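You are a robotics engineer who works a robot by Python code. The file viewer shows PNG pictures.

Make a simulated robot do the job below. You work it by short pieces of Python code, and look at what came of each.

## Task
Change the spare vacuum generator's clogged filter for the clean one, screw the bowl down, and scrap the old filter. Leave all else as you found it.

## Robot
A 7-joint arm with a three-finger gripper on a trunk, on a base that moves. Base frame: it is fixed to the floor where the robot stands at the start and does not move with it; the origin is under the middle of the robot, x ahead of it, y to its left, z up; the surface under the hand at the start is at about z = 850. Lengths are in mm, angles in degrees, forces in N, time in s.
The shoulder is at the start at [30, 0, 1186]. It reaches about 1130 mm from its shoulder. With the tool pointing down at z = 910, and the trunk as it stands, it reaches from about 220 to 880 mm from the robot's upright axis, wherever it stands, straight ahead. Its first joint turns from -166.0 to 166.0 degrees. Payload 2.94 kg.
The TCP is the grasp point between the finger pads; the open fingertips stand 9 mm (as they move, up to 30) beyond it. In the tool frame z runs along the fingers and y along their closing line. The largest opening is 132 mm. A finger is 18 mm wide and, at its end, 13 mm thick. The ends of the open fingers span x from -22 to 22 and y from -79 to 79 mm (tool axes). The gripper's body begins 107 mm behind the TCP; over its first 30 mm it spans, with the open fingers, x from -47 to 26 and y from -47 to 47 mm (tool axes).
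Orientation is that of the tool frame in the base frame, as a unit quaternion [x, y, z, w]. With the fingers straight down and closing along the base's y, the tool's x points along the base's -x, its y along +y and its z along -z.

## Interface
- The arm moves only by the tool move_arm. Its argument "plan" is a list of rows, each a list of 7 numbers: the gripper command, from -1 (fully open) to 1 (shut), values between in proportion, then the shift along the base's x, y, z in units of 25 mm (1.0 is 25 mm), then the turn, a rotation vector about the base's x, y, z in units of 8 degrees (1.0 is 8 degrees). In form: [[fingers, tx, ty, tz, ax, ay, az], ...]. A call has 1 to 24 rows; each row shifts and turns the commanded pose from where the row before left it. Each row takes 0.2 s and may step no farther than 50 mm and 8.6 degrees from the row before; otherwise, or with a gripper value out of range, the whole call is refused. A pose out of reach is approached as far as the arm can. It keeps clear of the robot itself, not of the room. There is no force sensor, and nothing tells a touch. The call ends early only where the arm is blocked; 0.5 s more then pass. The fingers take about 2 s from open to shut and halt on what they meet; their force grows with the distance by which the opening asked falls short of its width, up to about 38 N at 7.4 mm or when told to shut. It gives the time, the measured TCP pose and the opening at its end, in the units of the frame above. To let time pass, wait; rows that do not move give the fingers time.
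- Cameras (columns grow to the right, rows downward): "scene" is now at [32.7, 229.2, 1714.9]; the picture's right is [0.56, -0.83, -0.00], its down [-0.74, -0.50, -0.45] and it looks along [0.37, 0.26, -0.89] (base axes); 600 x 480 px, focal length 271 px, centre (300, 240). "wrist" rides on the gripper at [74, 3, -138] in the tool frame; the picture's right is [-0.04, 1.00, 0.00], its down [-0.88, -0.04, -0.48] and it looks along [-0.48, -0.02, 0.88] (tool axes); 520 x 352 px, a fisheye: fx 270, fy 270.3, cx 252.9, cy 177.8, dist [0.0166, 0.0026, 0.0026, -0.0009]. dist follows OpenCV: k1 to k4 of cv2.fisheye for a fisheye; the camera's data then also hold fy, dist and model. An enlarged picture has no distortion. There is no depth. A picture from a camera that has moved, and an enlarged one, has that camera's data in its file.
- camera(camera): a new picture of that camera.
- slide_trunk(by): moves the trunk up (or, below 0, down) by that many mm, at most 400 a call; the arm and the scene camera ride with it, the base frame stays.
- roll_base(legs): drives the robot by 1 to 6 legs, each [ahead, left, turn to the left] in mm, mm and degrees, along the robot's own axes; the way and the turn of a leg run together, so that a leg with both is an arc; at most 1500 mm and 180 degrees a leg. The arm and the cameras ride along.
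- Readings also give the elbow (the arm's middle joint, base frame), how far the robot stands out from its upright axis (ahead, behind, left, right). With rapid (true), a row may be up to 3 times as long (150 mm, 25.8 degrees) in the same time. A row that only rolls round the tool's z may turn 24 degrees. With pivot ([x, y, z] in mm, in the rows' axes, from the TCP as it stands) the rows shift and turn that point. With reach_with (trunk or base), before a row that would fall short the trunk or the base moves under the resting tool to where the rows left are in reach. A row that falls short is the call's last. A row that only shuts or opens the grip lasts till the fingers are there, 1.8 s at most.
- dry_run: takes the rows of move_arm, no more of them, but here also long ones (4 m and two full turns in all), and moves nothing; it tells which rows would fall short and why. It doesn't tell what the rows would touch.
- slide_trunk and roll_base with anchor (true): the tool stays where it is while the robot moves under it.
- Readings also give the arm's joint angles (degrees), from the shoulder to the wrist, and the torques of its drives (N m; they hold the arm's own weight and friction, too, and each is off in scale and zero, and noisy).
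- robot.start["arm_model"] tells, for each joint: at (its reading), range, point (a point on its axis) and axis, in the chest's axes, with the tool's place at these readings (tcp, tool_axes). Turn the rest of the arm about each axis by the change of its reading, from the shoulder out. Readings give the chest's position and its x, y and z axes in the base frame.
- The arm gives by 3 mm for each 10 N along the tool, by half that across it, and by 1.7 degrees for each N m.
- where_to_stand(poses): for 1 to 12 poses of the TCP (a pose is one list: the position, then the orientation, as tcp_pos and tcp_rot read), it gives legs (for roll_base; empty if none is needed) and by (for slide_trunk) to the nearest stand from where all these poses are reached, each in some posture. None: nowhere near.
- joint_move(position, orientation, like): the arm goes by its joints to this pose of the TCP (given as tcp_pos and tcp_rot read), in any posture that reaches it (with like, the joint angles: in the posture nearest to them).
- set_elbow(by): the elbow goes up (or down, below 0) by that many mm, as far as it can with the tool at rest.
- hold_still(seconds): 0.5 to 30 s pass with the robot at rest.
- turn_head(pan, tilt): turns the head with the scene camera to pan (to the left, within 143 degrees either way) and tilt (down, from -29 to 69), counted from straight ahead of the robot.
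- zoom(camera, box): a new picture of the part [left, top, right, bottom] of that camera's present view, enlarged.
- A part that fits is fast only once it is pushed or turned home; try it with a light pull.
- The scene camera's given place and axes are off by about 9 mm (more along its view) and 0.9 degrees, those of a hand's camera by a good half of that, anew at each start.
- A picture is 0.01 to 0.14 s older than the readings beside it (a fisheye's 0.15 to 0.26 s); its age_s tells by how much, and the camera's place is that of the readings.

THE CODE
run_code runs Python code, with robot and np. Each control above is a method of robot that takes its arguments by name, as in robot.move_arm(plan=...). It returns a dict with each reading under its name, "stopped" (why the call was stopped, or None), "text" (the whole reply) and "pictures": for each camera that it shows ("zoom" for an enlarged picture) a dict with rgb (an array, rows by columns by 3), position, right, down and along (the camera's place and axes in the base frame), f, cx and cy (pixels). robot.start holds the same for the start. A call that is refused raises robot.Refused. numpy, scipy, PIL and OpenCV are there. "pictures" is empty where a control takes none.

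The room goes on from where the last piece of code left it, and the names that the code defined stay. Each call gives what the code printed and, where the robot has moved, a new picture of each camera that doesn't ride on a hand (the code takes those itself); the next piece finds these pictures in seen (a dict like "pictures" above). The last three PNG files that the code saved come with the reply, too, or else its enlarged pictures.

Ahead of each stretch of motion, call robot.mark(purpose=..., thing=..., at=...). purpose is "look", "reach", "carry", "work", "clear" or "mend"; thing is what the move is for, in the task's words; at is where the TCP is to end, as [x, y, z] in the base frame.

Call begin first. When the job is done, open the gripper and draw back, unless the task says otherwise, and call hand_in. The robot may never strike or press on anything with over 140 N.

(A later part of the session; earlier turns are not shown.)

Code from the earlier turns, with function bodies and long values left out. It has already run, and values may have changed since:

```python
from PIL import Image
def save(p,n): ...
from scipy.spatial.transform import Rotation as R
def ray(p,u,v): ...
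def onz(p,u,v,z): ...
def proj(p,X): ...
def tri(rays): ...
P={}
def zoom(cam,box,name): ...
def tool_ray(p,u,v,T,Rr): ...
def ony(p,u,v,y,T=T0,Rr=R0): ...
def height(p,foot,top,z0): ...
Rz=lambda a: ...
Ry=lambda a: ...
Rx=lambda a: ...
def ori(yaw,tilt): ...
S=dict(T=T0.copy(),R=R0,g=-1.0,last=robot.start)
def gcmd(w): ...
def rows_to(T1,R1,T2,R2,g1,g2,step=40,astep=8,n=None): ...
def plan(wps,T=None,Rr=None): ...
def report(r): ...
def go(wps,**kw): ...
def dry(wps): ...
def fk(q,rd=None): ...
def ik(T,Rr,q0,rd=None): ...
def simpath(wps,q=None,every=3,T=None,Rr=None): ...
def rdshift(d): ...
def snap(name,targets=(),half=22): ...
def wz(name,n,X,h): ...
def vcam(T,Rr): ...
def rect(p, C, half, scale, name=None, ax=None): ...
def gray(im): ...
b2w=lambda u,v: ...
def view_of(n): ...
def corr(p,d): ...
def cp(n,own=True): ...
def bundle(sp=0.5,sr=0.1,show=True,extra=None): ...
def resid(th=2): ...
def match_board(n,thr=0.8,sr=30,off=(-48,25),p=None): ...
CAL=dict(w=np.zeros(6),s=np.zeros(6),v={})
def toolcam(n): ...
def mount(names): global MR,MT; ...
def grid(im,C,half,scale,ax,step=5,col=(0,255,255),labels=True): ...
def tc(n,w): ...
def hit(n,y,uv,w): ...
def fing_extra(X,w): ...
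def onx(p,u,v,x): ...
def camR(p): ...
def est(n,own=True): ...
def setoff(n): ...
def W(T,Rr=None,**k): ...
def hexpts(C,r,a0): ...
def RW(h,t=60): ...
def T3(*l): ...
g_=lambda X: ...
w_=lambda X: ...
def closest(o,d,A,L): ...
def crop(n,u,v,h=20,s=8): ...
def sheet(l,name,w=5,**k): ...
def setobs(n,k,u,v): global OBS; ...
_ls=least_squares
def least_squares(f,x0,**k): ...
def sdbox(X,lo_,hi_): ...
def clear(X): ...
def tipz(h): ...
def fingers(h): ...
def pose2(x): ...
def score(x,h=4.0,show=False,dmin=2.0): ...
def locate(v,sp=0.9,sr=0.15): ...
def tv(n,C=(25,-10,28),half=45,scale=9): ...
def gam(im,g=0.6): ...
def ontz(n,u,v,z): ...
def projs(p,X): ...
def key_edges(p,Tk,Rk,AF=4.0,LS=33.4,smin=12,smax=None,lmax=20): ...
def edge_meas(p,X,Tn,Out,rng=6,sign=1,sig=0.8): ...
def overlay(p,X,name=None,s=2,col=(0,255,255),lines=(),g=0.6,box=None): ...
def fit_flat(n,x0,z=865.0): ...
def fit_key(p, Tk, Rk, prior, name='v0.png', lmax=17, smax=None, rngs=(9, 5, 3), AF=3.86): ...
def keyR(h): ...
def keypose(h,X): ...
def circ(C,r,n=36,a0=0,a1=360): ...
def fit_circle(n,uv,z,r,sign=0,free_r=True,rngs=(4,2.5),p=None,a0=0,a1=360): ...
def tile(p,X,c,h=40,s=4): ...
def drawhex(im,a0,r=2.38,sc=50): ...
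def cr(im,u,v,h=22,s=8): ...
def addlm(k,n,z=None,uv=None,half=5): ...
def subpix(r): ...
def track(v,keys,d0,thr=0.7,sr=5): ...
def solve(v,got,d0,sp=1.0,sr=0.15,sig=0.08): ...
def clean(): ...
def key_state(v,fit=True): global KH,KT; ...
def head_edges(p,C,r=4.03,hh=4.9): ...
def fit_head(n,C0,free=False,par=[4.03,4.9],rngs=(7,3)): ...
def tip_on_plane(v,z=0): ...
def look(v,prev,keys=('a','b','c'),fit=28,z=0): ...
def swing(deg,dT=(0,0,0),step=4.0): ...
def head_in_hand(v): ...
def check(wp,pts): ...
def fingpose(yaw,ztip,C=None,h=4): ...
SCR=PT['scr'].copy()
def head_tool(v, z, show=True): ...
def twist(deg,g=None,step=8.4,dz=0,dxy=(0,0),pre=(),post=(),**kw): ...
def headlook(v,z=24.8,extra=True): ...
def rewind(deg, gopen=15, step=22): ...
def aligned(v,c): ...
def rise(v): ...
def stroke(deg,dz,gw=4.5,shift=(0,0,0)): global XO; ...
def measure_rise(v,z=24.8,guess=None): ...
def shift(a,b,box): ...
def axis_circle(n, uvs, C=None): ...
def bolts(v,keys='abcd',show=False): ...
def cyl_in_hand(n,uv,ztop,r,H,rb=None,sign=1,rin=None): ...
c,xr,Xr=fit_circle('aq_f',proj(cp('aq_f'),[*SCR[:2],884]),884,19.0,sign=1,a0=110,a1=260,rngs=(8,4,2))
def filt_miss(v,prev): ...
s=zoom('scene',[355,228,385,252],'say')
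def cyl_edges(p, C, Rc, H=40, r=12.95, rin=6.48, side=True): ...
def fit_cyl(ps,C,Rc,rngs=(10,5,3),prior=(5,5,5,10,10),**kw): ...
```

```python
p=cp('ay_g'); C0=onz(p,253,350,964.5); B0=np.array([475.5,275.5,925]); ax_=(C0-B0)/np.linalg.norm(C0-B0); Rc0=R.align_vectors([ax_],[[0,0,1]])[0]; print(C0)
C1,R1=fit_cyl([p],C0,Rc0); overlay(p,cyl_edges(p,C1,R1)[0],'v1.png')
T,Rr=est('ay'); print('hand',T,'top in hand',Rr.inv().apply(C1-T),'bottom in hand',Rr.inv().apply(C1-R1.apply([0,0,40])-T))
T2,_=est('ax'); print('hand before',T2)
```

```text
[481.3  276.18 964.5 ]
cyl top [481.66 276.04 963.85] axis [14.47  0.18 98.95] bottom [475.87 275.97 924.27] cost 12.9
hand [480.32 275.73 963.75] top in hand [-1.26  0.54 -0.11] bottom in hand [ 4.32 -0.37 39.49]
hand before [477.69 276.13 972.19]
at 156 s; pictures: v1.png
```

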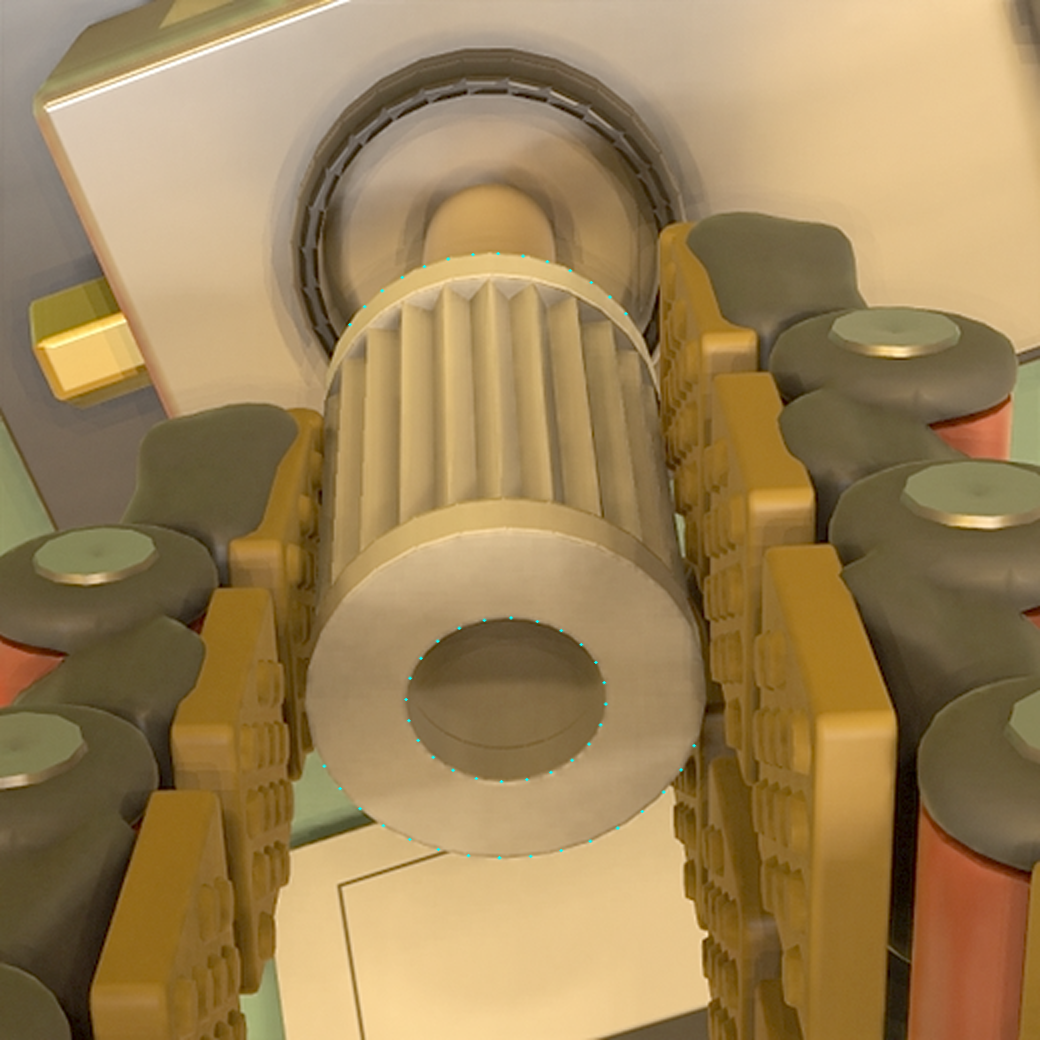

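```python
FC_=(Rr.inv().apply(C1-T),Rr.inv()*R1)
def filt_state(v,prev):
    global FC_
    snap(v,[('g',(254,155),55)]); CAL['v'][v]=CAL['v'][prev].copy(); bolts(v,'ad'); locate(v); p=cp(v+'_g')
    c,xw,Xw=fit_circle(v+'_g',proj(p,[*xr[:2],884]),884,xr[2],sign=1,a0=110,a1=260,free_r=False,rngs=(8,4,2)); post=SCR[:2]+(xw[:2]-xr[:2])
    T,Rr=est(v); C1,R1=fit_cyl([p],T+Rr.apply(FC_[0]),Rr*FC_[1],prior=(1,1,1,3,3)); FC_=(Rr.inv().apply(C1-T),Rr.inv()*R1)
    bot=C1-R1.apply([0,0,40]); print('top in hand',FC_[0],'post',post,'miss',bot[:2]-post,'z',bot[2]); clean(); overlay(p,np.vstack([cyl_edges(p,C1,R1)[0],Xw]),'v1.png',s=1); return bot,post
def turn_about(pt_tool,Q,dT=(0,0,0),T=None,Rr=None):
    T=S['T'] if T is None else T; Rr=S['R'] if Rr is None else Rr
    pv=T+Rr.apply(pt_tool); return dict(T=pv+np.array(dT)+Q.apply(T-pv),R=Q*Rr)
robot.mark(purpose='mend',thing='clean filter',at=[476,275,965])
FB=FC_[0]-FC_[1].apply([0,0,40]); T1=S['T']+[0,0,6]
go([dict(T=T1,n=2),dict(turn_about(FB,Ry(-4),(1.2,-0.2,0),T=T1),n=2),dict(n=1)])
bot,post=filt_state('az','ay')
```

```text
t 157.0 stopped None tcp [477.2 275.  964.2] err [-1.3  -1.35 -2.01] rerr [ 0.03  0.31 -0.22] grip 24.7
   q [-32.5, 8.8, 36.2, 97.9, -3.6, 33.7, 45.7] tau [0.55, -23.1, -21.75, -9.37, -0.28, -0.28, 0.07]
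az_a circle [431.49 351.15   1.91] [236.69 285.47] rms 0.09 36
az_d circle [447.92 222.47   1.9 ] [266.85 261.89] rms 0.08 36
locate az 2 [-0.91 -0.7  -0.58  0.1  -0.09 -0.06] cost 1.5 [('a', [-0.0, -0.3]), ('d', [-0.3, 0.1])]
az_g circle [475.09 275.58  18.21] [246.07 114.58] rms 0.38 34
cyl top [478.46 274.95 964.17] axis [ 8.83 -0.67 99.61] bottom [474.93 275.22 924.33] cost 4.8
top in hand [-1.56  0.49 -0.67] post [475.17 275.5 ] miss [-0.24 -0.28] z 924.3250348914562
at 157 s; pictures: scene, v1.png
```

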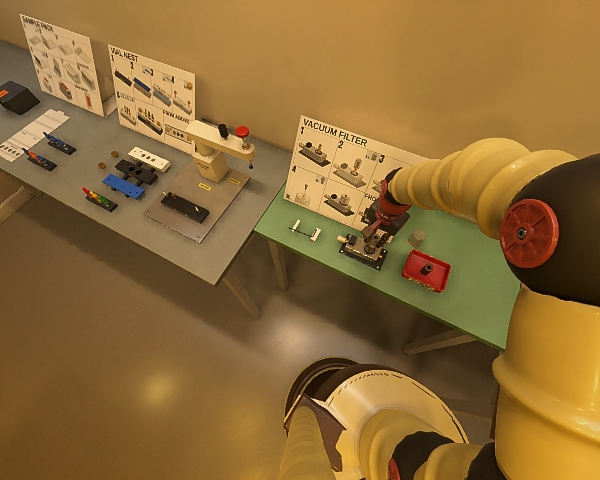

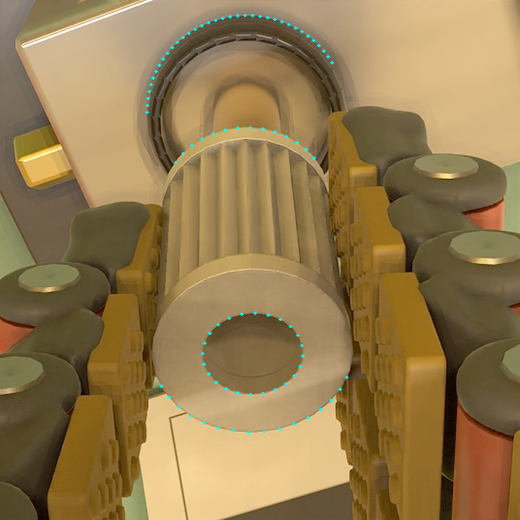

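```python
FB=FC_[0]-FC_[1].apply([0,0,40])
go([dict(turn_about(FB,Ry(-4.5),(0.0,0.1,-6)),n=4),dict(n=1)])
bot,post=filt_state('ba','az')
```

```text
t 158.0 stopped None tcp [473.3 275.2 959.7] err [-2.13 -1.25 -0.52] rerr [ 0.08 -0.03 -0.24] grip 24.7
   q [-34.1, 6.2, 38.3, 100.3, -10.1, 28.2, 53.1] tau [0.34, -22.06, -20.19, -6.63, -0.21, 0.39, -0.09]
ba_a circle [432.51 351.55   1.91] [242.98 290.22] rms 0.09 36
ba_d circle [449.57 222.67   1.91] [278.33 267.54] rms 0.07 36
locate ba 2 [-1.54 -0.89 -0.98  0.14 -0.21  0.03] cost 3.8 [('a', [0.4, 0.3]), ('d', [-0.8, -0.6])]
ba_g circle [474.62 275.75  18.21] [244.88 108.6 ] rms 0.28 32
cyl top [474.24 274.69 960.27] axis [ 0.49 -0.9  99.99] bottom [474.04 275.05 920.27] cost 2.8
top in hand [-1.56  0.45 -0.68] post [474.7  275.66] miss [-0.66 -0.61] z 920.2677157089281
at 158 s; pictures: scene, v1.png
```

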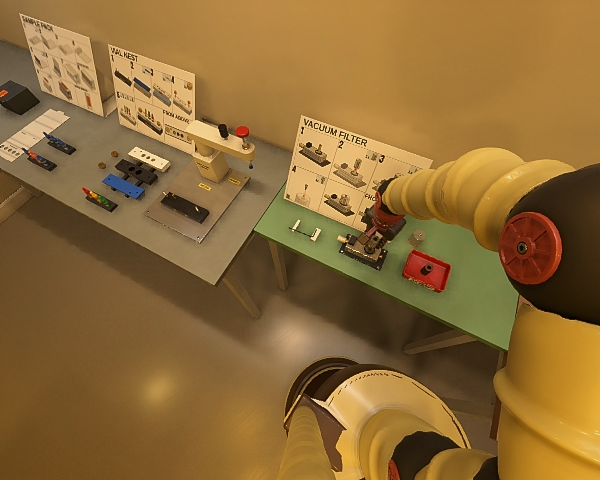

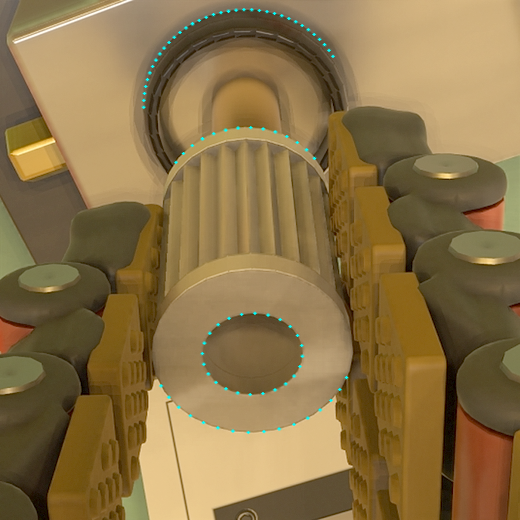

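```python
robot.mark(purpose='carry',thing='clean filter',at=[474,276,924])
go([dict(T=S['T']+[0.6,0.7,-4],n=2),dict(T=S['T']+[0.7,0.8,-30],n=7)])
bot,post=filt_state('bb','ba')
```

```text
t 160.1 stopped None tcp [473.5 274.5 929.2] err [-2.63 -2.75 -1.02] rerr [-0.11  0.33 -0.37] grip 24.7
   q [-34.1, 9.1, 39.9, 99.0, -11.0, 25.6, 54.1] tau [1.13, -24.32, -20.93, -8.96, -0.43, -0.73, 0.15]
bb_a circle [429.32 349.94   1.91] [230.64 259.3 ] rms 0.07 36
bb_d circle [445.91 221.41   1.91] [266.49 238.6 ] rms 0.06 36
locate bb 2 [-0.73  0.73 -0.45 -0.05 -0.11  0.04] cost 1.3 [('a', [0.6, 0.5]), ('d', [-0.8, -0.2])]
bb_g circle [474.9  275.67  18.21] [243.27 179.64] rms 0.34 24
cyl top [475.47 275.5  931.24] axis [  0.06  -0.84 100.  ] bottom [475.44 275.83 891.24] cost 9.4
top in hand [-1.31  0.35 -0.67] post [474.98 275.59] miss [0.47 0.25] z 891.2398093688223
at 160 s; pictures: scene, v1.png
```

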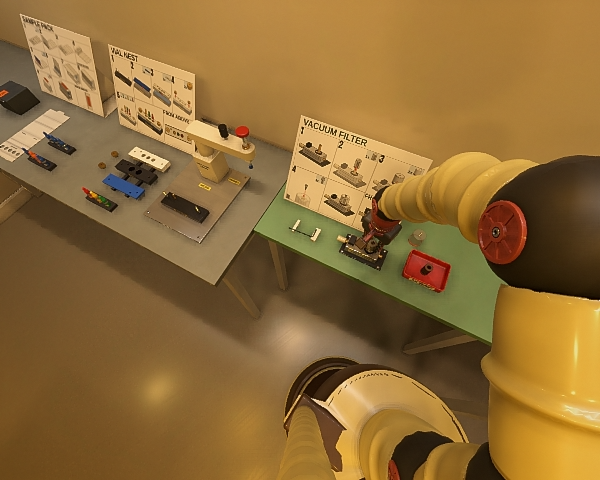

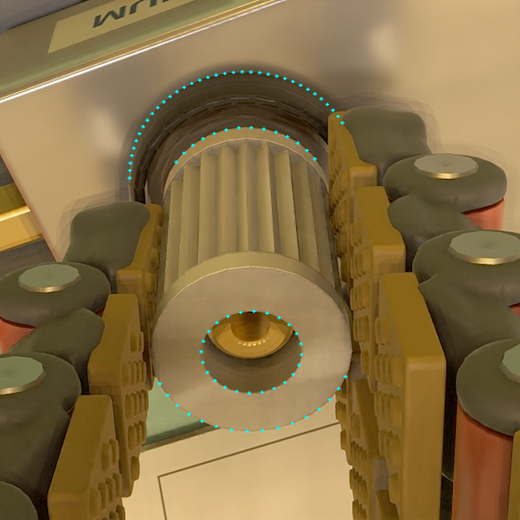

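```python
go([dict(T=S['T']+[-0.3,-0.2,-8],n=4),dict(n=1)])
go([dict(g=gcmd(42),n=1)])
snap('bc',[('g',(254,155),55)]); s=zoom('scene',[355,228,385,252],'sbc'); clean(); Image.fromarray(np.hstack([P['ar_f']['rgb'],P['bc_g']['rgb']])).save('v1.png'); save(s,'v2.png')
```

```text
t 161.2 stopped None tcp [473.  276.  924.8] err [-2.83 -1.05  2.58] rerr [-0.35  0.24 -0.38] grip 24.7
   q [-34.3, 9.8, 40.2, 98.5, -11.7, 25.2, 55.0] tau [-1.09, -19.58, -17.98, -8.56, 0.06, -0.92, -0.01]
t 162.2 stopped None tcp [475.2 277.  920.6] err [-0.63 -0.05 -1.62] rerr [-0.15 -0.12 -0.37] grip 42.6
   q [-34.4, 9.7, 40.6, 98.6, -12.2, 24.3, 55.4] tau [-0.29, -22.52, -18.44, -7.21, -0.14, -0.25, 0.17]
at 162 s; pictures: scene, v1.png, v2.png
```

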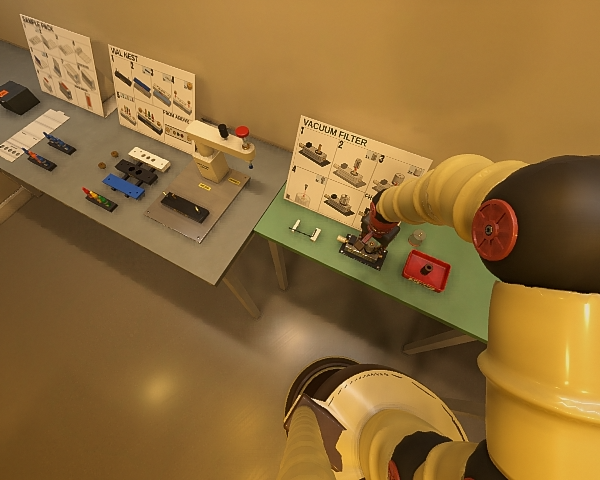

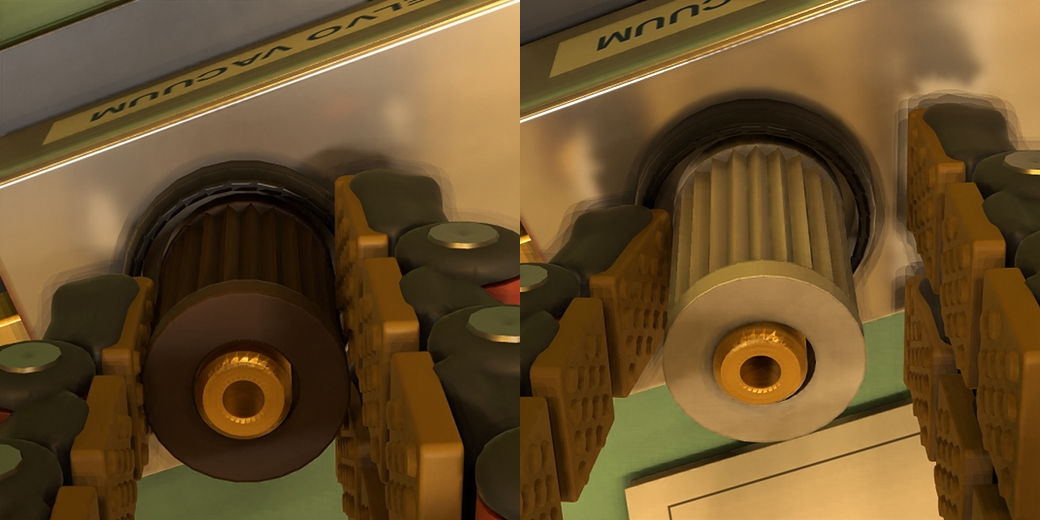

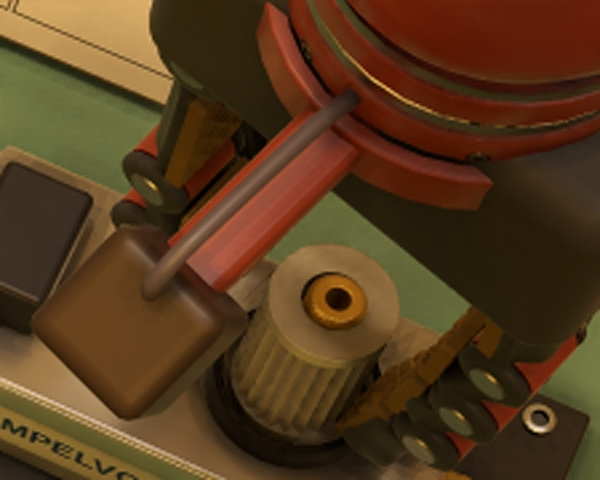

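```python
robot.mark(purpose='clear',thing='clean filter',at=[476,277,972])
go([dict(T=S['T']+[0,0,48],n=4)])
Tb,Rb=S['bowl_park']
robot.mark(purpose='reach',thing='bowl',at=[float(x) for x in Tb])
go([dict(T=[550,200,972],R=Rb,g=gcmd(58)),dict(T=Tb+[0,0,50]),dict(T=Tb+[0,0,30],n=2)])
snap('bd',[('bowl',(254,125),60)]); clean(); save(P['bd_bowl'],'v1.png')
```

```text
t 163.6 stopped None tcp [474.5 276.1 968.6] err [-1.33 -0.95 -1.62] rerr [-0.15 -0.12 -0.37] grip 42.0
   q [-34.3, 5.8, 37.9, 100.2, -10.2, 29.3, 53.2] tau [-0.51, -22.34, -21.46, -9.54, -0.24, -0.18, 0.14]
t 165.5 stopped None tcp [611.3 163.8 933.9] err [-3.7  -1.2  -1.15] rerr [-0.25 -0.21 -0.21] grip 58.0
   q [-15.7, 22.8, 32.2, 83.8, -0.4, 40.7, 26.2] tau [-0.44, -29.6, -22.16, -9.98, -0.11, -0.1, 0.17]
at 166 s; pictures: scene, v1.png
```

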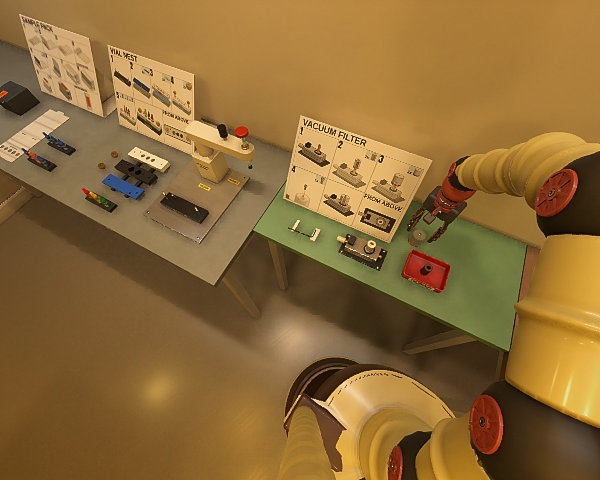

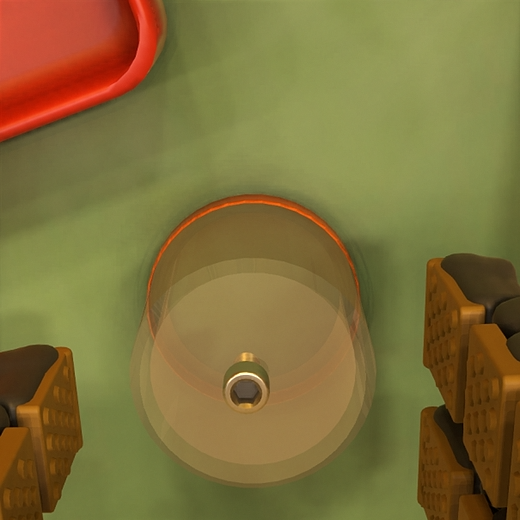

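```python
def bowl_in_hand(n,zb,uv):
    pt=toolcam(n); c,x,X=fit_circle(n,uv,zb,22.0,sign=0,p=pt,a0=-75,a1=75,rngs=(9,4,2),free_r=False); return x,X
pt=toolcam('bd_bowl')
c,x,X=fit_circle('bd_bowl',(253,372),39.5,21.85,sign=0,p=pt,a0=100,a1=260,rngs=(6,3))
c,xs_,Xs=fit_circle('bd_bowl',(245.5,390),33.3,2.78,sign=1,p=pt)
overlay(pt,np.vstack([X,Xs]),'v0.png',s=1)
d=S['R'].apply([x[0],x[1],0])+[0,0,-30.5]; print(d)
go([dict(T=S['T']+d*[1,1,0.3],n=2),dict(T=S['T']+d,n=3),dict(n=1),dict(g=gcmd(38.5),n=1)])
snap('be',[('bowl',(254,140),60)]); clean(); Image.fromarray(np.hstack([P['am_bowl']['rgb'],P['be_bowl']['rgb']])).save('v1.png')
```

```text
bd_bowl circle [-3.38  0.43 20.27] [252.46 382.81] rms 0.11 36
bd_bowl circle [-1.96 -0.81  2.74] [245.15 389.07] rms 0.96 32
[  3.4   -0.17 -30.5 ]
t 168.4 stopped None tcp [616.1 164.2 902.9] err [-2.3  -0.63 -1.65] rerr [-0.47 -0.07 -0.21] grip 43.3
   q [-15.7, 26.0, 33.0, 82.1, -0.5, 38.7, 26.3] tau [0.01, -31.14, -21.97, -9.0, 0.05, -0.18, 0.17]
at 168 s; pictures: scene, v0.png, v1.png
```

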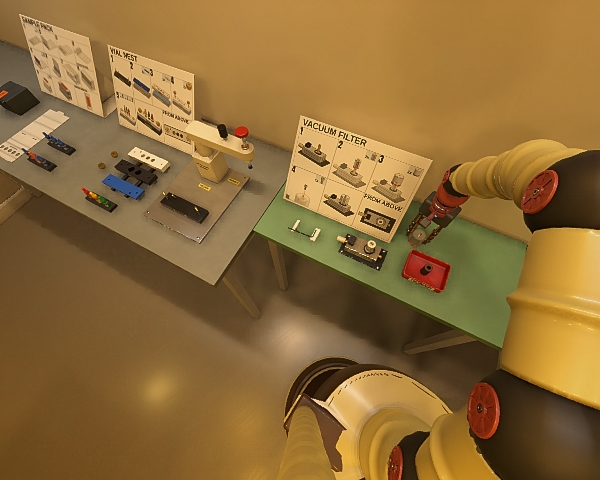

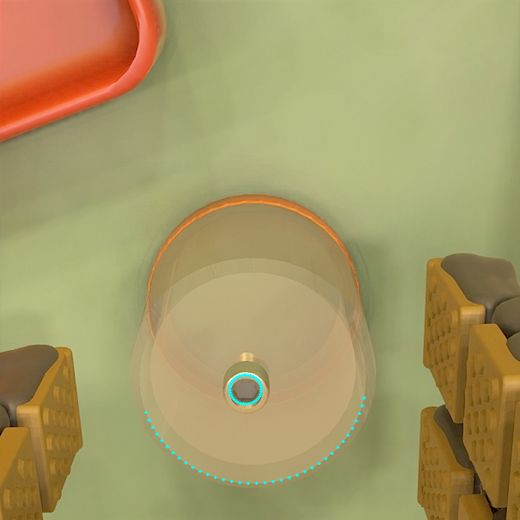

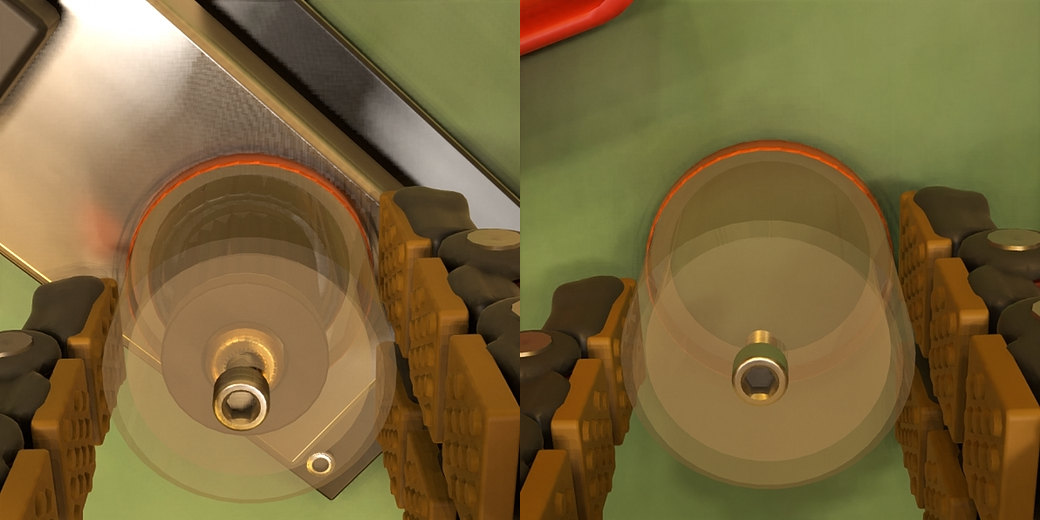

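```python
RB=ori(103,0)
def bowl_fit(n,zb,p=None,x0=(1.5,0)):
    p=p or toolcam(n); out=[]
    c,x,X=fit_circle(n,proj(p,[*x0,zb]),zb,22.0,sign=0,p=p,a0=-70,a1=70,rngs=(4,2)); return x,X
def redfit(n,zb,x0):
    p=dict(toolcam(n)); im=p['rgb'].astype(float); rr=np.clip((im[...,0]-1.6*im[...,1])*3+60,0,255); p['rgb']=np.repeat(rr[...,None],3,2).astype(np.uint8)
    c,x,X=fit_circle(n,proj(p,[*x0,zb]),zb,22.2,sign=-1,p=p,a0=-70,a1=70,rngs=(12,5,3),free_r=False); return x,X
xa,Xa=redfit('am_bowl',53,(0,0)); xe,Xe=redfit('be_bowl',54.4,(2,0))
Image.fromarray(np.hstack([overlay(toolcam('am_bowl'),Xa,s=1),overlay(toolcam('be_bowl'),Xe,s=1)])).save('v0.png')
BH=np.array([xe[0],xe[1],54.4])
Tt=np.array([SCR[0]+1.5,SCR[1]+1.5,931+54.4+1.5])-RB.apply([BH[0],BH[1],0]); print(Tt)
wp=[dict(T=S['T']+[0,0,40],n=3),dict(T=[585,180,985],R=ori(-45,0)),dict(T=[520,232,997],R=ori(40,0)),dict(T=Tt+[0,0,8],R=RB),dict(T=Tt,n=2)]
q=simpath(wp,every=8); check(wp,np.vstack([fingers(22),[[95,0,-138]],circ(BH,22,8)[0]]))
robot.mark(purpose='carry',thing='bowl',at=[float(Tt[0]),float(Tt[1]),938])
go(wp)
snap('bf',[('bowl',(254,130),60)]); s=zoom('scene',[350,222,392,256],'sbf'); clean(); save(P['bf_bowl'],'v1.png'); save(s,'v2.png')
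```

```text
am_bowl circle [ 0.2  -0.12 22.2 ] [248.95 271.91] rms 0.85 32
be_bowl circle [ 2.14  0.05 22.2 ] [249.53 259.41] rms 0.79 33
[474.27 276.41 986.9 ]
0 [618. 165. 918.] [-16.  26.  32.  82.   0.  40.  25.] 0.0 wrist [ 618.  165. 1186.]
8 [590. 178. 979.] [-18.  18.  31.  87.   0.  44. -20.] 0.0 wrist [ 590.  178. 1247.]
16 [544. 213. 993.] [-22.  13.  32.  91.   0.  43. -77.] 0.0 wrist [ 544.  213. 1261.]
24 [497. 254. 996.] [ -29.   10.   33.   95.    0.   42. -133.] 0.0 wrist [ 497.  254. 1264.]
30 [474. 276. 987.] [ -32.    9.   34.   96.    0.   40. -161.] 0.0 wrist [ 474.  277. 1255.]
['board -64', 'board -58', 'board -51', 'board -45', 'board -38', 'board -31', 'board -24', 'board -17', 'board -11', 'board -5', 'board 0', 'board 5', 'board 11', 'board 16', 'board 20', 'board 25', 'board 29', 'bowl 31', 'bowl 29', 'bowl 29', 'bowl 22', 'bowl 14', 'bowl 6', 'bowl 5', 'bowl 5', 'bowl 4', 'bowl 4', 'bowl 4', 'bowl 4', 'bowl -0', 'bowl -1']
t 175.5 stopped None tcp [472.2 274.2 986.1] err [-2.07 -2.21 -0.8 ] rerr [ 0.11  0.01 -0.37] grip 43.3
   q [-31.7, 8.6, 34.3, 97.0, 0.2, 39.8, -161.2] tau [-0.59, -24.14, -21.02, -8.48, -0.05, -0.02, 0.1]
at 176 s; pictures: scene, v0.png, v1.png, v2.png
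```

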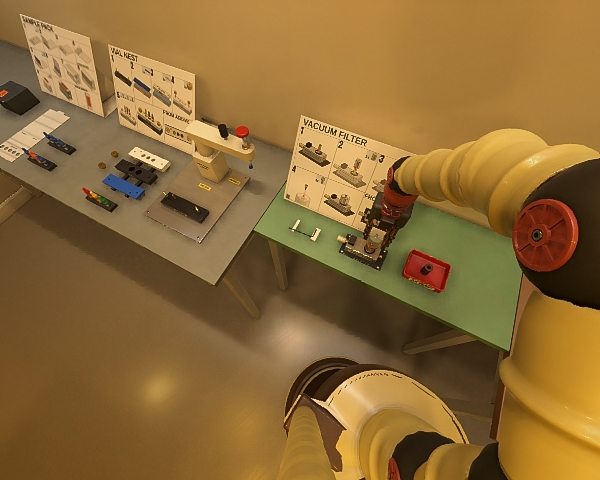

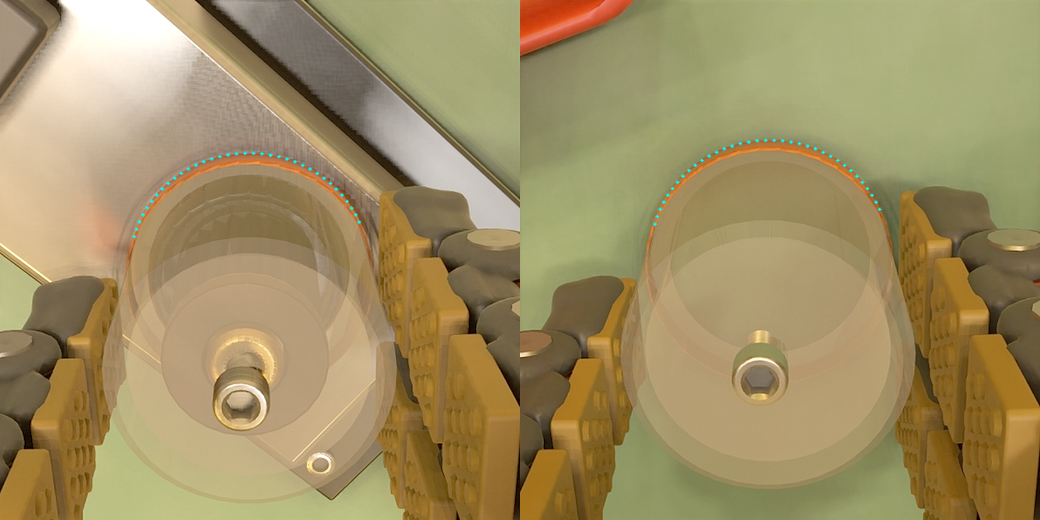

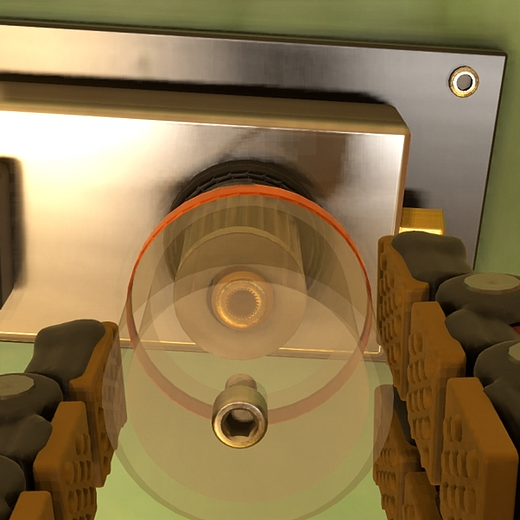

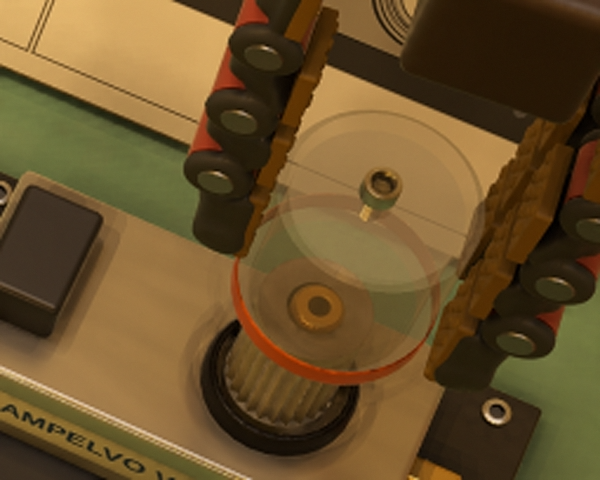

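```python
def post_in_hand(v,uv):
    bolts(v,'bc'); locate(v); T,Rr=est(v); Xp=Rr.inv().apply([*SCR[:2],925]-T); print('post by bolts',Xp)
    c,x,X=fit_circle(v+'_bowl',uv if uv else proj(toolcam(v+'_bowl'),Xp),Xp[2],2.58,sign=1,p=toolcam(v+'_bowl'),rngs=(5,2)); return np.array([x[0],x[1],Xp[2]]),X,Rr,T
Xp,X,Rr,T=post_in_hand('bf',(241,302))
xe,Xe=redfit('bf_bowl',54.4,BH[:2]); c,xs_,Xs=fit_circle('bf_bowl',(240,421),54.4-52.6,2.78,sign=1,p=toolcam('bf_bowl'))
print('tool z',Rr.apply([0,0,100]),'post',Xp,'bowl',xe,'screw',xs_)
clean(); overlay(toolcam('bf_bowl'),np.vstack([X,Xe,Xs]),'v0.png',s=1.5)
aim=np.array([xe[0],xe[1]])*0.65+0.35*xs_[:2]
d=Rr.apply([*(Xp[:2]-aim),0]); d[2]=-(T[2]-54.4-895.5); print(d)
go([dict(T=S['T']+d*[1,1,0.15],n=2),dict(T=S['T']+d,n=5),dict(n=1)])
snap('bg',[('bowl',(254,140),60)]); s=zoom('scene',[350,222,392,256],'sbg'); save(P['bg_bowl'],'v1.png'); save(s,'v2.png'); clean()
```

```text
bf_b circle [496.23 358.09   1.9 ] [266.76 267.26] rms 0.12 36
bf_c circle [513.25 228.44   1.91] [242.8  273.17] rms 0.11 36
locate bf 2 [-0.7  -1.05  0.6   0.09 -0.12  0.06] cost 2.0 [('b', [0.6, -0.7]), ('c', [-0.9, 0.3])]
post by bolts [ 0.81 -1.45 59.64]
bf_bowl circle [ 0.4  -1.51  2.96] [241.54 303.21] rms 0.51 36
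bf_bowl circle [ 2.1 -0.  22.2] [248.99 303.71] rms 0.58 35
bf_bowl circle [ 2.99 -1.1   2.62] [240.69 419.76] rms 1.02 30
tool z [   0.27    0.54 -100.  ] post [ 0.4  -1.51 59.64] bowl [ 2.1 -0.  22.2] screw [ 2.99 -1.1   2.62]
[ -2.2    0.66 -34.73]
t 177.4 stopped None tcp [470.  275.5 949.5] err [-2.07 -1.56 -2.67] rerr [ 0.11  0.01 -0.48] grip 43.3
   q [-31.9, 11.0, 36.2, 96.6, 0.3, 35.8, -160.9] tau [-0.7, -25.1, -20.15, -8.64, -0.05, -0.14, 0.15]
at 177 s; pictures: scene, v0.png, v1.png, v2.png
```

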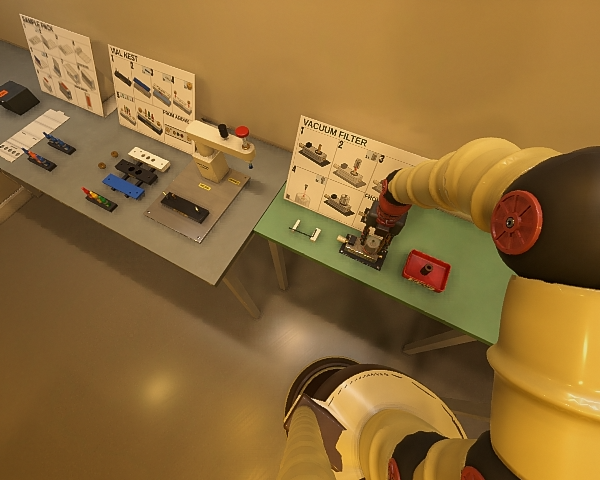

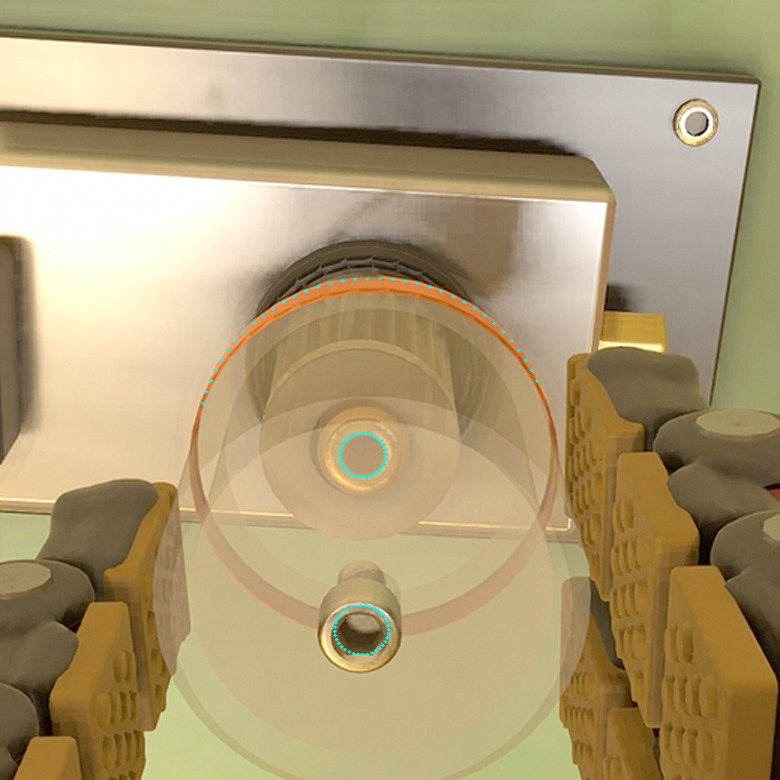

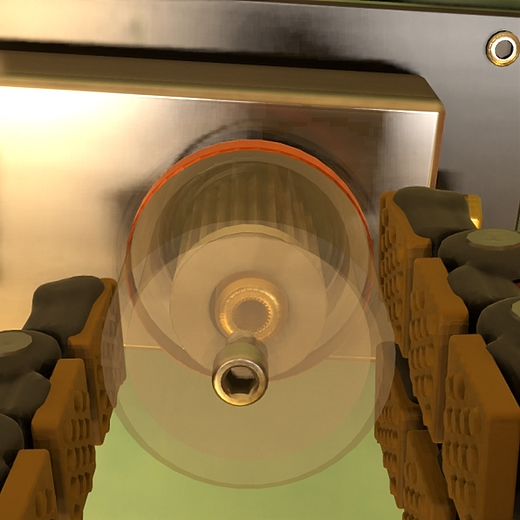

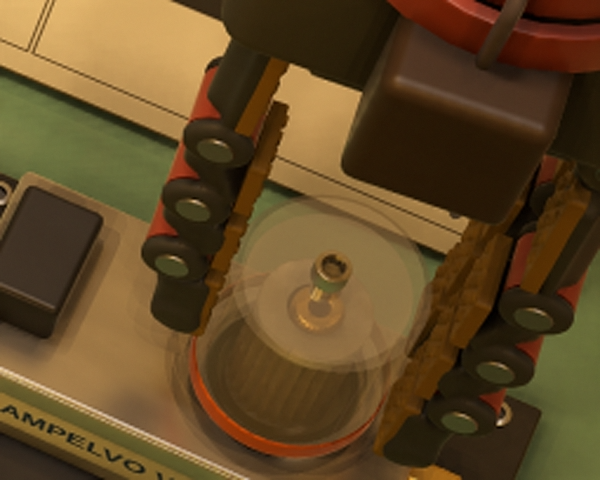

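```python
Xp,X,Rr,T=post_in_hand('bg',(250,314))
xe,Xe=redfit('bg_bowl',54.4,BH[:2]); c,xs_,Xs=fit_circle('bg_bowl',(240,381),1.8,4.03,sign=0,p=toolcam('bg_bowl'),a0=90,a1=270)
print('T',T,'post',Xp,'bowl',xe,'screw',xs_)
# scene: seal's near arc against the post's top
ps=dict(cp('sbg')); c,xh,Xh=fit_circle('sbf',(318,306),925,2.58,sign=1)
im=ps['rgb'].astype(float); pr=dict(ps); pr['rgb']=np.repeat(np.clip((im[...,0]-1.6*im[...,1])*3+60,0,255)[...,None],3,2).astype(np.uint8)
c,xz,Xz=fit_circle('sbg',proj(ps,[xh[0],xh[1],T[2]-54.4]),T[2]-54.4,22.2,sign=-1,p=pr,a0=105,a1=250,rngs=(14,6),free_r=False); print('scene: bowl - post',xz[:2]-xh[:2],' wrist:',Rr.apply([*(xe[:2]-Xp[:2]),0]))
clean(); Image.fromarray(np.hstack([overlay(toolcam('bg_bowl'),np.vstack([X,Xe,Xs]),s=1.5)[:720],overlay(ps,np.vstack([Xh,Xz]),s=1.5)])).save('v0.png')
```

```text
bg_b circle [494.85 358.49   1.9 ] [265.52 276.63] rms 0.11 36
bg_c circle [511.76 230.2    1.9 ] [222.27 281.45] rms 0.07 36
locate bg 2 [ 0.19 -1.11 -1.78  0.18 -0.03  0.12] cost 3.7 [('b', [-0.6, -1.0]), ('c', [0.7, 0.5])]
post by bolts [ 3.33  0.35 25.18]
bg_bowl circle [3.02 0.26 3.04] [250.37 314.52] rms 0.39 35
bg_bowl circle [ 2.1  -0.05 22.2 ] [248.97 259.61] rms 0.62 36
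bg_bowl circle [ 2.4  -1.13  3.91] [240.8  380.45] rms 0.35 36
T [471.45 274.85 950.17] post [ 3.02  0.26 25.18] bowl [ 2.1  -0.05 22.2 ] screw [ 2.4  -1.13  3.91]
sbf circle [475.84 274.95   2.52] [318.88 305.97] rms 0.13 36
sbg circle [473.63 274.95  22.2 ] [285.78 369.04] rms 0.56 36
scene: bowl - post [-2.22 -0.  ]  wrist: [-0.96  0.1  -0.  ]
at 177 s; pictures: v0.png
```

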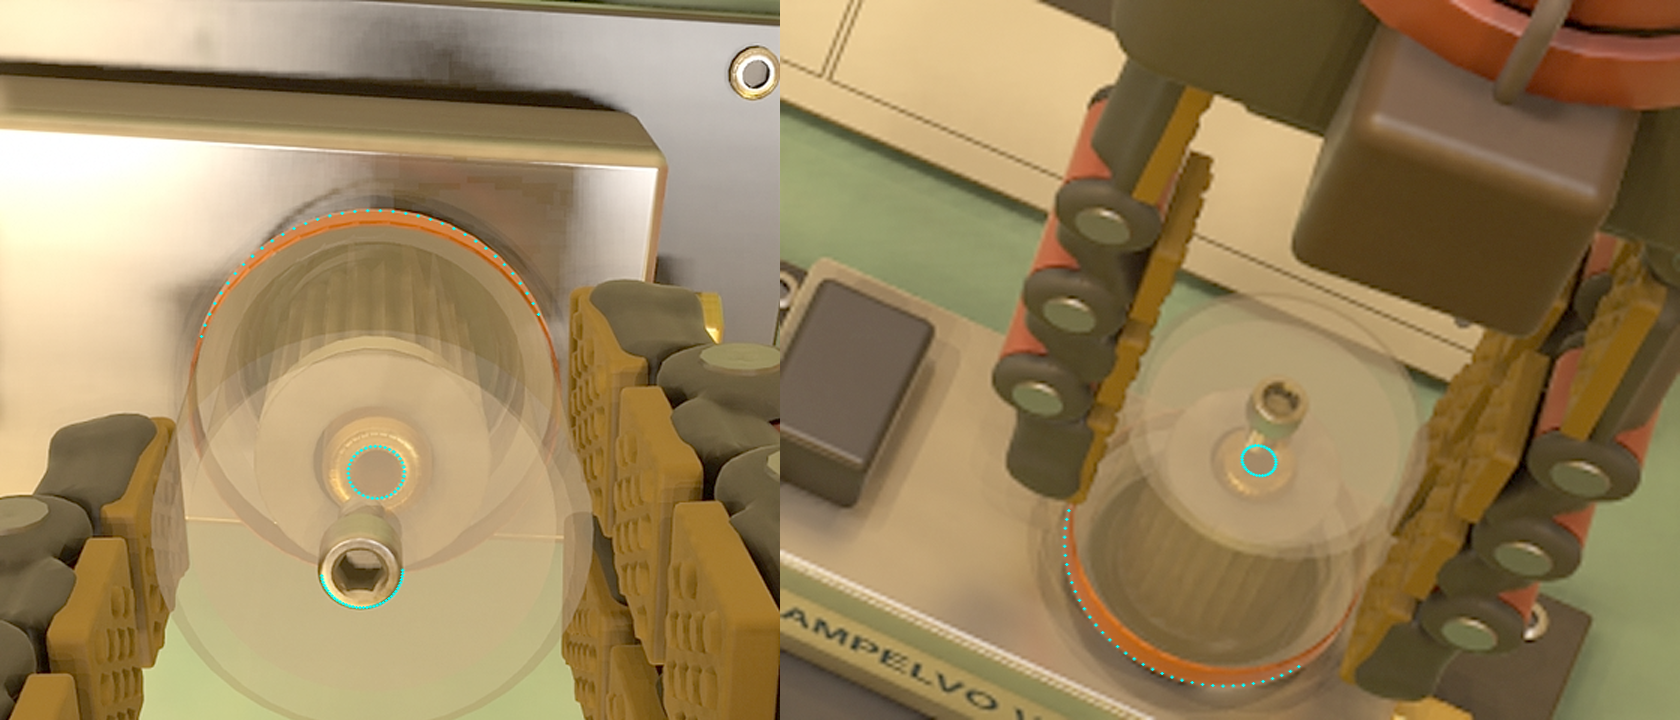

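```python
d=Rr.apply([1.2,0.8,0]); d[2]=0
go([dict(T=S['T']+d+[0,0,-2],n=2),dict(T=S['T']+d+[0,0,-8],n=4),dict(n=1)])
snap('bh',[('bowl',(254,140),60),('scr',(250,165),24)]); s=zoom('scene',[350,222,392,256],'sbh'); Xp,X,Rr,T=post_in_hand('bh',None); xe,Xe=redfit('bh_bowl',54.4,BH[:2]); print(T,Xp); clean(); save(P['bh_bowl'],'v0.png'); save(P['bh_scr'],'v1.png'); save(s,'v2.png')
```

```text
t 178.9 stopped None tcp [470.8 274.5 943. ] err [-2.61 -2.04 -1.17] rerr [ 0.11  0.01 -0.48] grip 43.3
   q [-31.7, 11.7, 36.5, 96.3, 0.3, 35.2, -161.1] tau [-0.16, -25.42, -20.82, -8.79, -0.08, -0.16, 0.11]
bh_b circle [494.19 357.55   1.9 ] [274.58 284.38] rms 0.08 36
bh_c circle [510.95 228.52   1.9 ] [234.62 290.32] rms 0.09 36
locate bh 2 [-0.6  -2.17 -1.09  0.23 -0.09  0.03] cost 4.5 [('b', [-0.4, -0.6]), ('c', [0.2, -0.0])]
post by bolts [ 1.74 -0.79 17.44]
bh_bowl circle [ 1.45 -0.96  3.07] [242.97 342.79] rms 0.77 27
bh_bowl circle [ 2.09 -0.07 22.2 ] [248.85 259.67] rms 0.53 36
[473.29 274.13 942.43] [ 1.45 -0.96 17.44]
at 179 s; pictures: scene, v0.png, v1.png, v2.png
```

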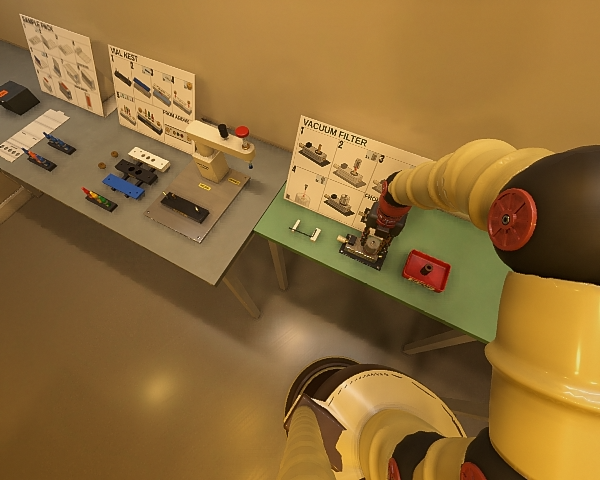

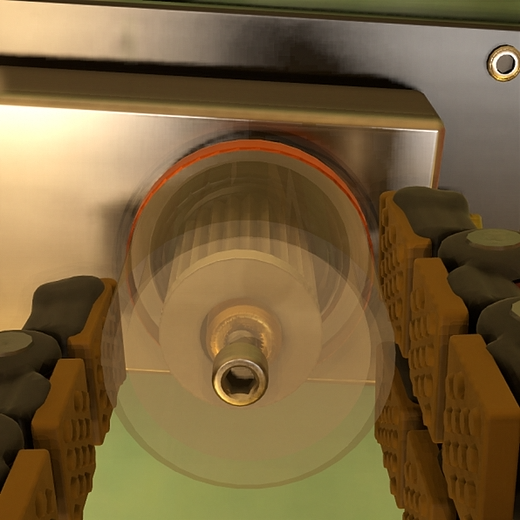

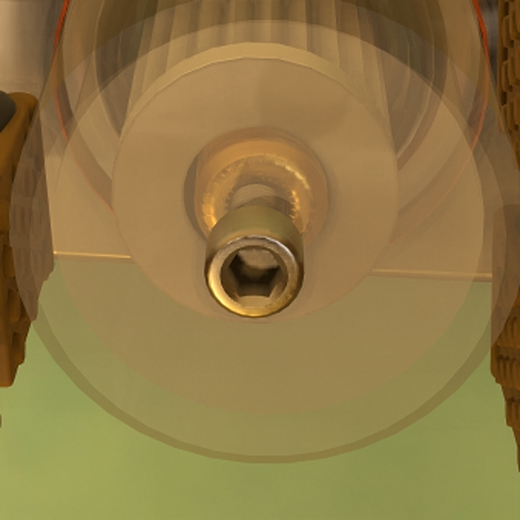

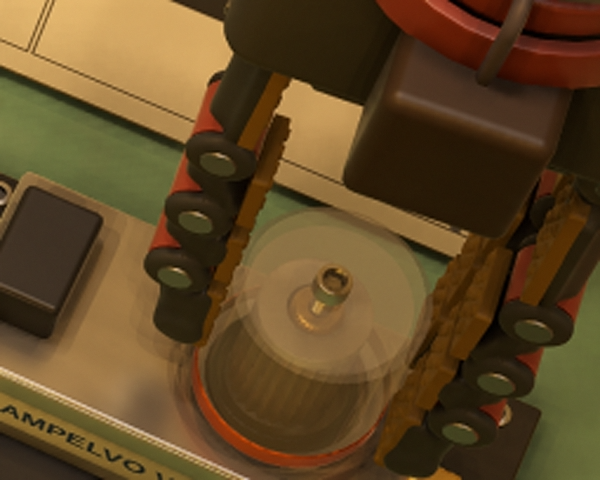

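```python
d=Rr.apply([-0.4,0,0]); d[2]=0
go([dict(T=S['T']+d+[0,0,-6],n=4),dict(n=1)])
snap('bi',[('bowl',(254,140),60),('scr',(250,165),24)]); s=zoom('scene',[350,222,392,256],'sbi'); Xp,X,Rr,T=post_in_hand('bi',None); xe,Xe=redfit('bi_bowl',54.4,BH[:2]); print(T,Xp); clean(); save(P['bi_bowl'],'v0.png'); save(P['bi_scr'],'v1.png'); save(s,'v2.png')
```

```text
t 180.2 stopped None tcp [471.  274.3 937.7] err [-2.02 -2.16 -0.47] rerr [ 0.13 -0.1  -0.48] grip 43.3
   q [-31.8, 12.1, 36.7, 96.2, 0.1, 34.7, -160.9] tau [-0.2, -22.88, -17.75, -6.44, -0.24, -0.2, 0.04]
bi_b circle [496.49 357.07   1.86] [279.52 261.85] rms 0.11 36
bi_c circle [513.03 230.07   1.87] [226.58 267.97] rms 0.08 36
locate bi 2 [-0.34  0.15 -3.32  0.04 -0.08  0.04] cost 5.2 [('b', [-1.3, -0.4]), ('c', [1.1, 0.5])]
post by bolts [ 1.71 -0.69 16.09]
bi_bowl circle [ 1.71 -0.98  2.75] [242.71 344.71] rms 0.76 19
bi_bowl circle [ 1.99 -0.1  22.2 ] [248.74 260.19] rms 0.51 36
[473.32 274.26 941.09] [ 1.71 -0.98 16.09]
at 180 s; pictures: scene, v0.png, v1.png, v2.png
```

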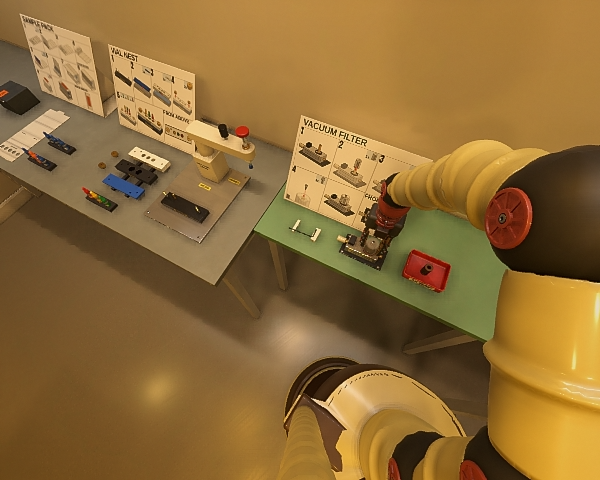

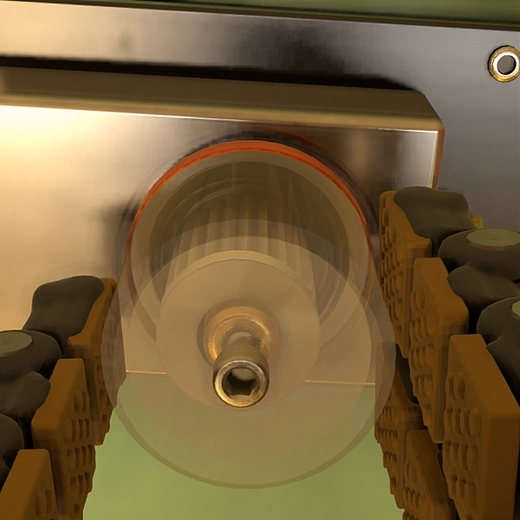

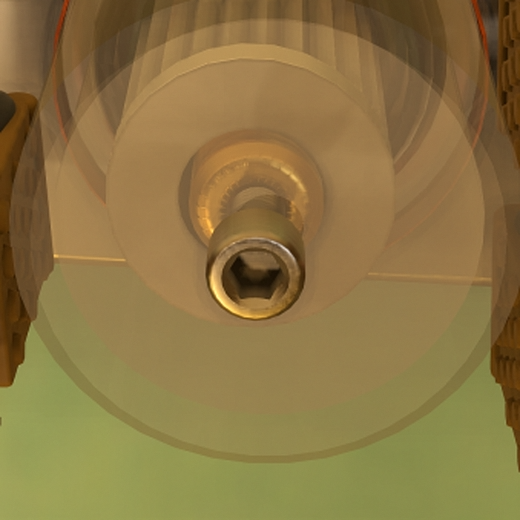

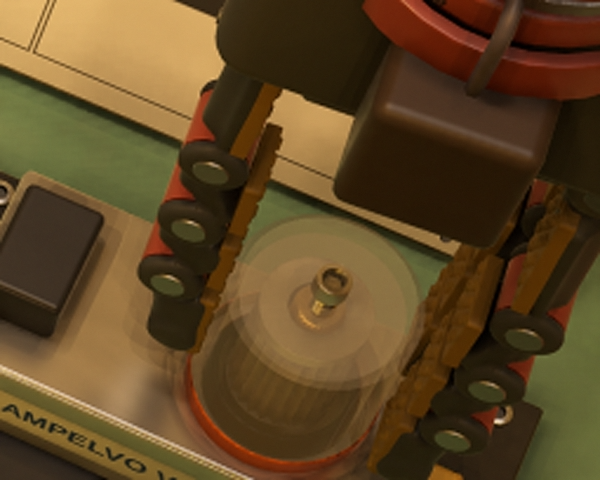

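```python
def wait(s=0.5):
    r=robot.hold_still(seconds=s); S['last']=r; report(r)
wait()
snap('bj',[('bowl',(254,140),60),('scr',(250,165),24)]); s=zoom('scene',[350,222,392,256],'sbj'); Xp,X,Rr,T=post_in_hand('bj',None); xe,Xe=redfit('bj_bowl',54.4,BH[:2]); print(T,Xp); clean(); save(P['bj_bowl'],'v0.png'); save(P['bj_scr'],'v1.png'); save(s,'v2.png')
```

```text
t 180.7 stopped None tcp [471.  274.1 937.8] err [-2.02 -2.36 -0.37] rerr [ 0.24 -0.09 -0.37] grip 43.3
   q [-31.7, 12.0, 36.8, 96.3, 0.3, 34.5, -161.1] tau [0.55, -22.54, -17.91, -6.6, -0.43, 0.13, 0.05]
bj_b circle [496.34 359.18   1.91] [259.5 260.6] rms 0.11 36
bj_c circle [513.19 229.72   1.91] [230.07 267.06] rms 0.08 36
locate bj 2 [-0.   -0.84  0.28  0.07 -0.01  0.06] cost 0.7 [('b', [0.4, -0.5]), ('c', [-0.4, 0.2])]
post by bolts [ 2.54 -0.48 12.72]
bj_bowl circle [ 2.17 -0.33  2.77] [246.67 350.74] rms 0.88 29
bj_bowl circle [ 2.06 -0.38 22.2 ] [247.21 259.9 ] rms 0.75 34
[472.44 274.26 937.71] [ 2.17 -0.33 12.72]
at 181 s; pictures: scene, v0.png, v1.png, v2.png
```

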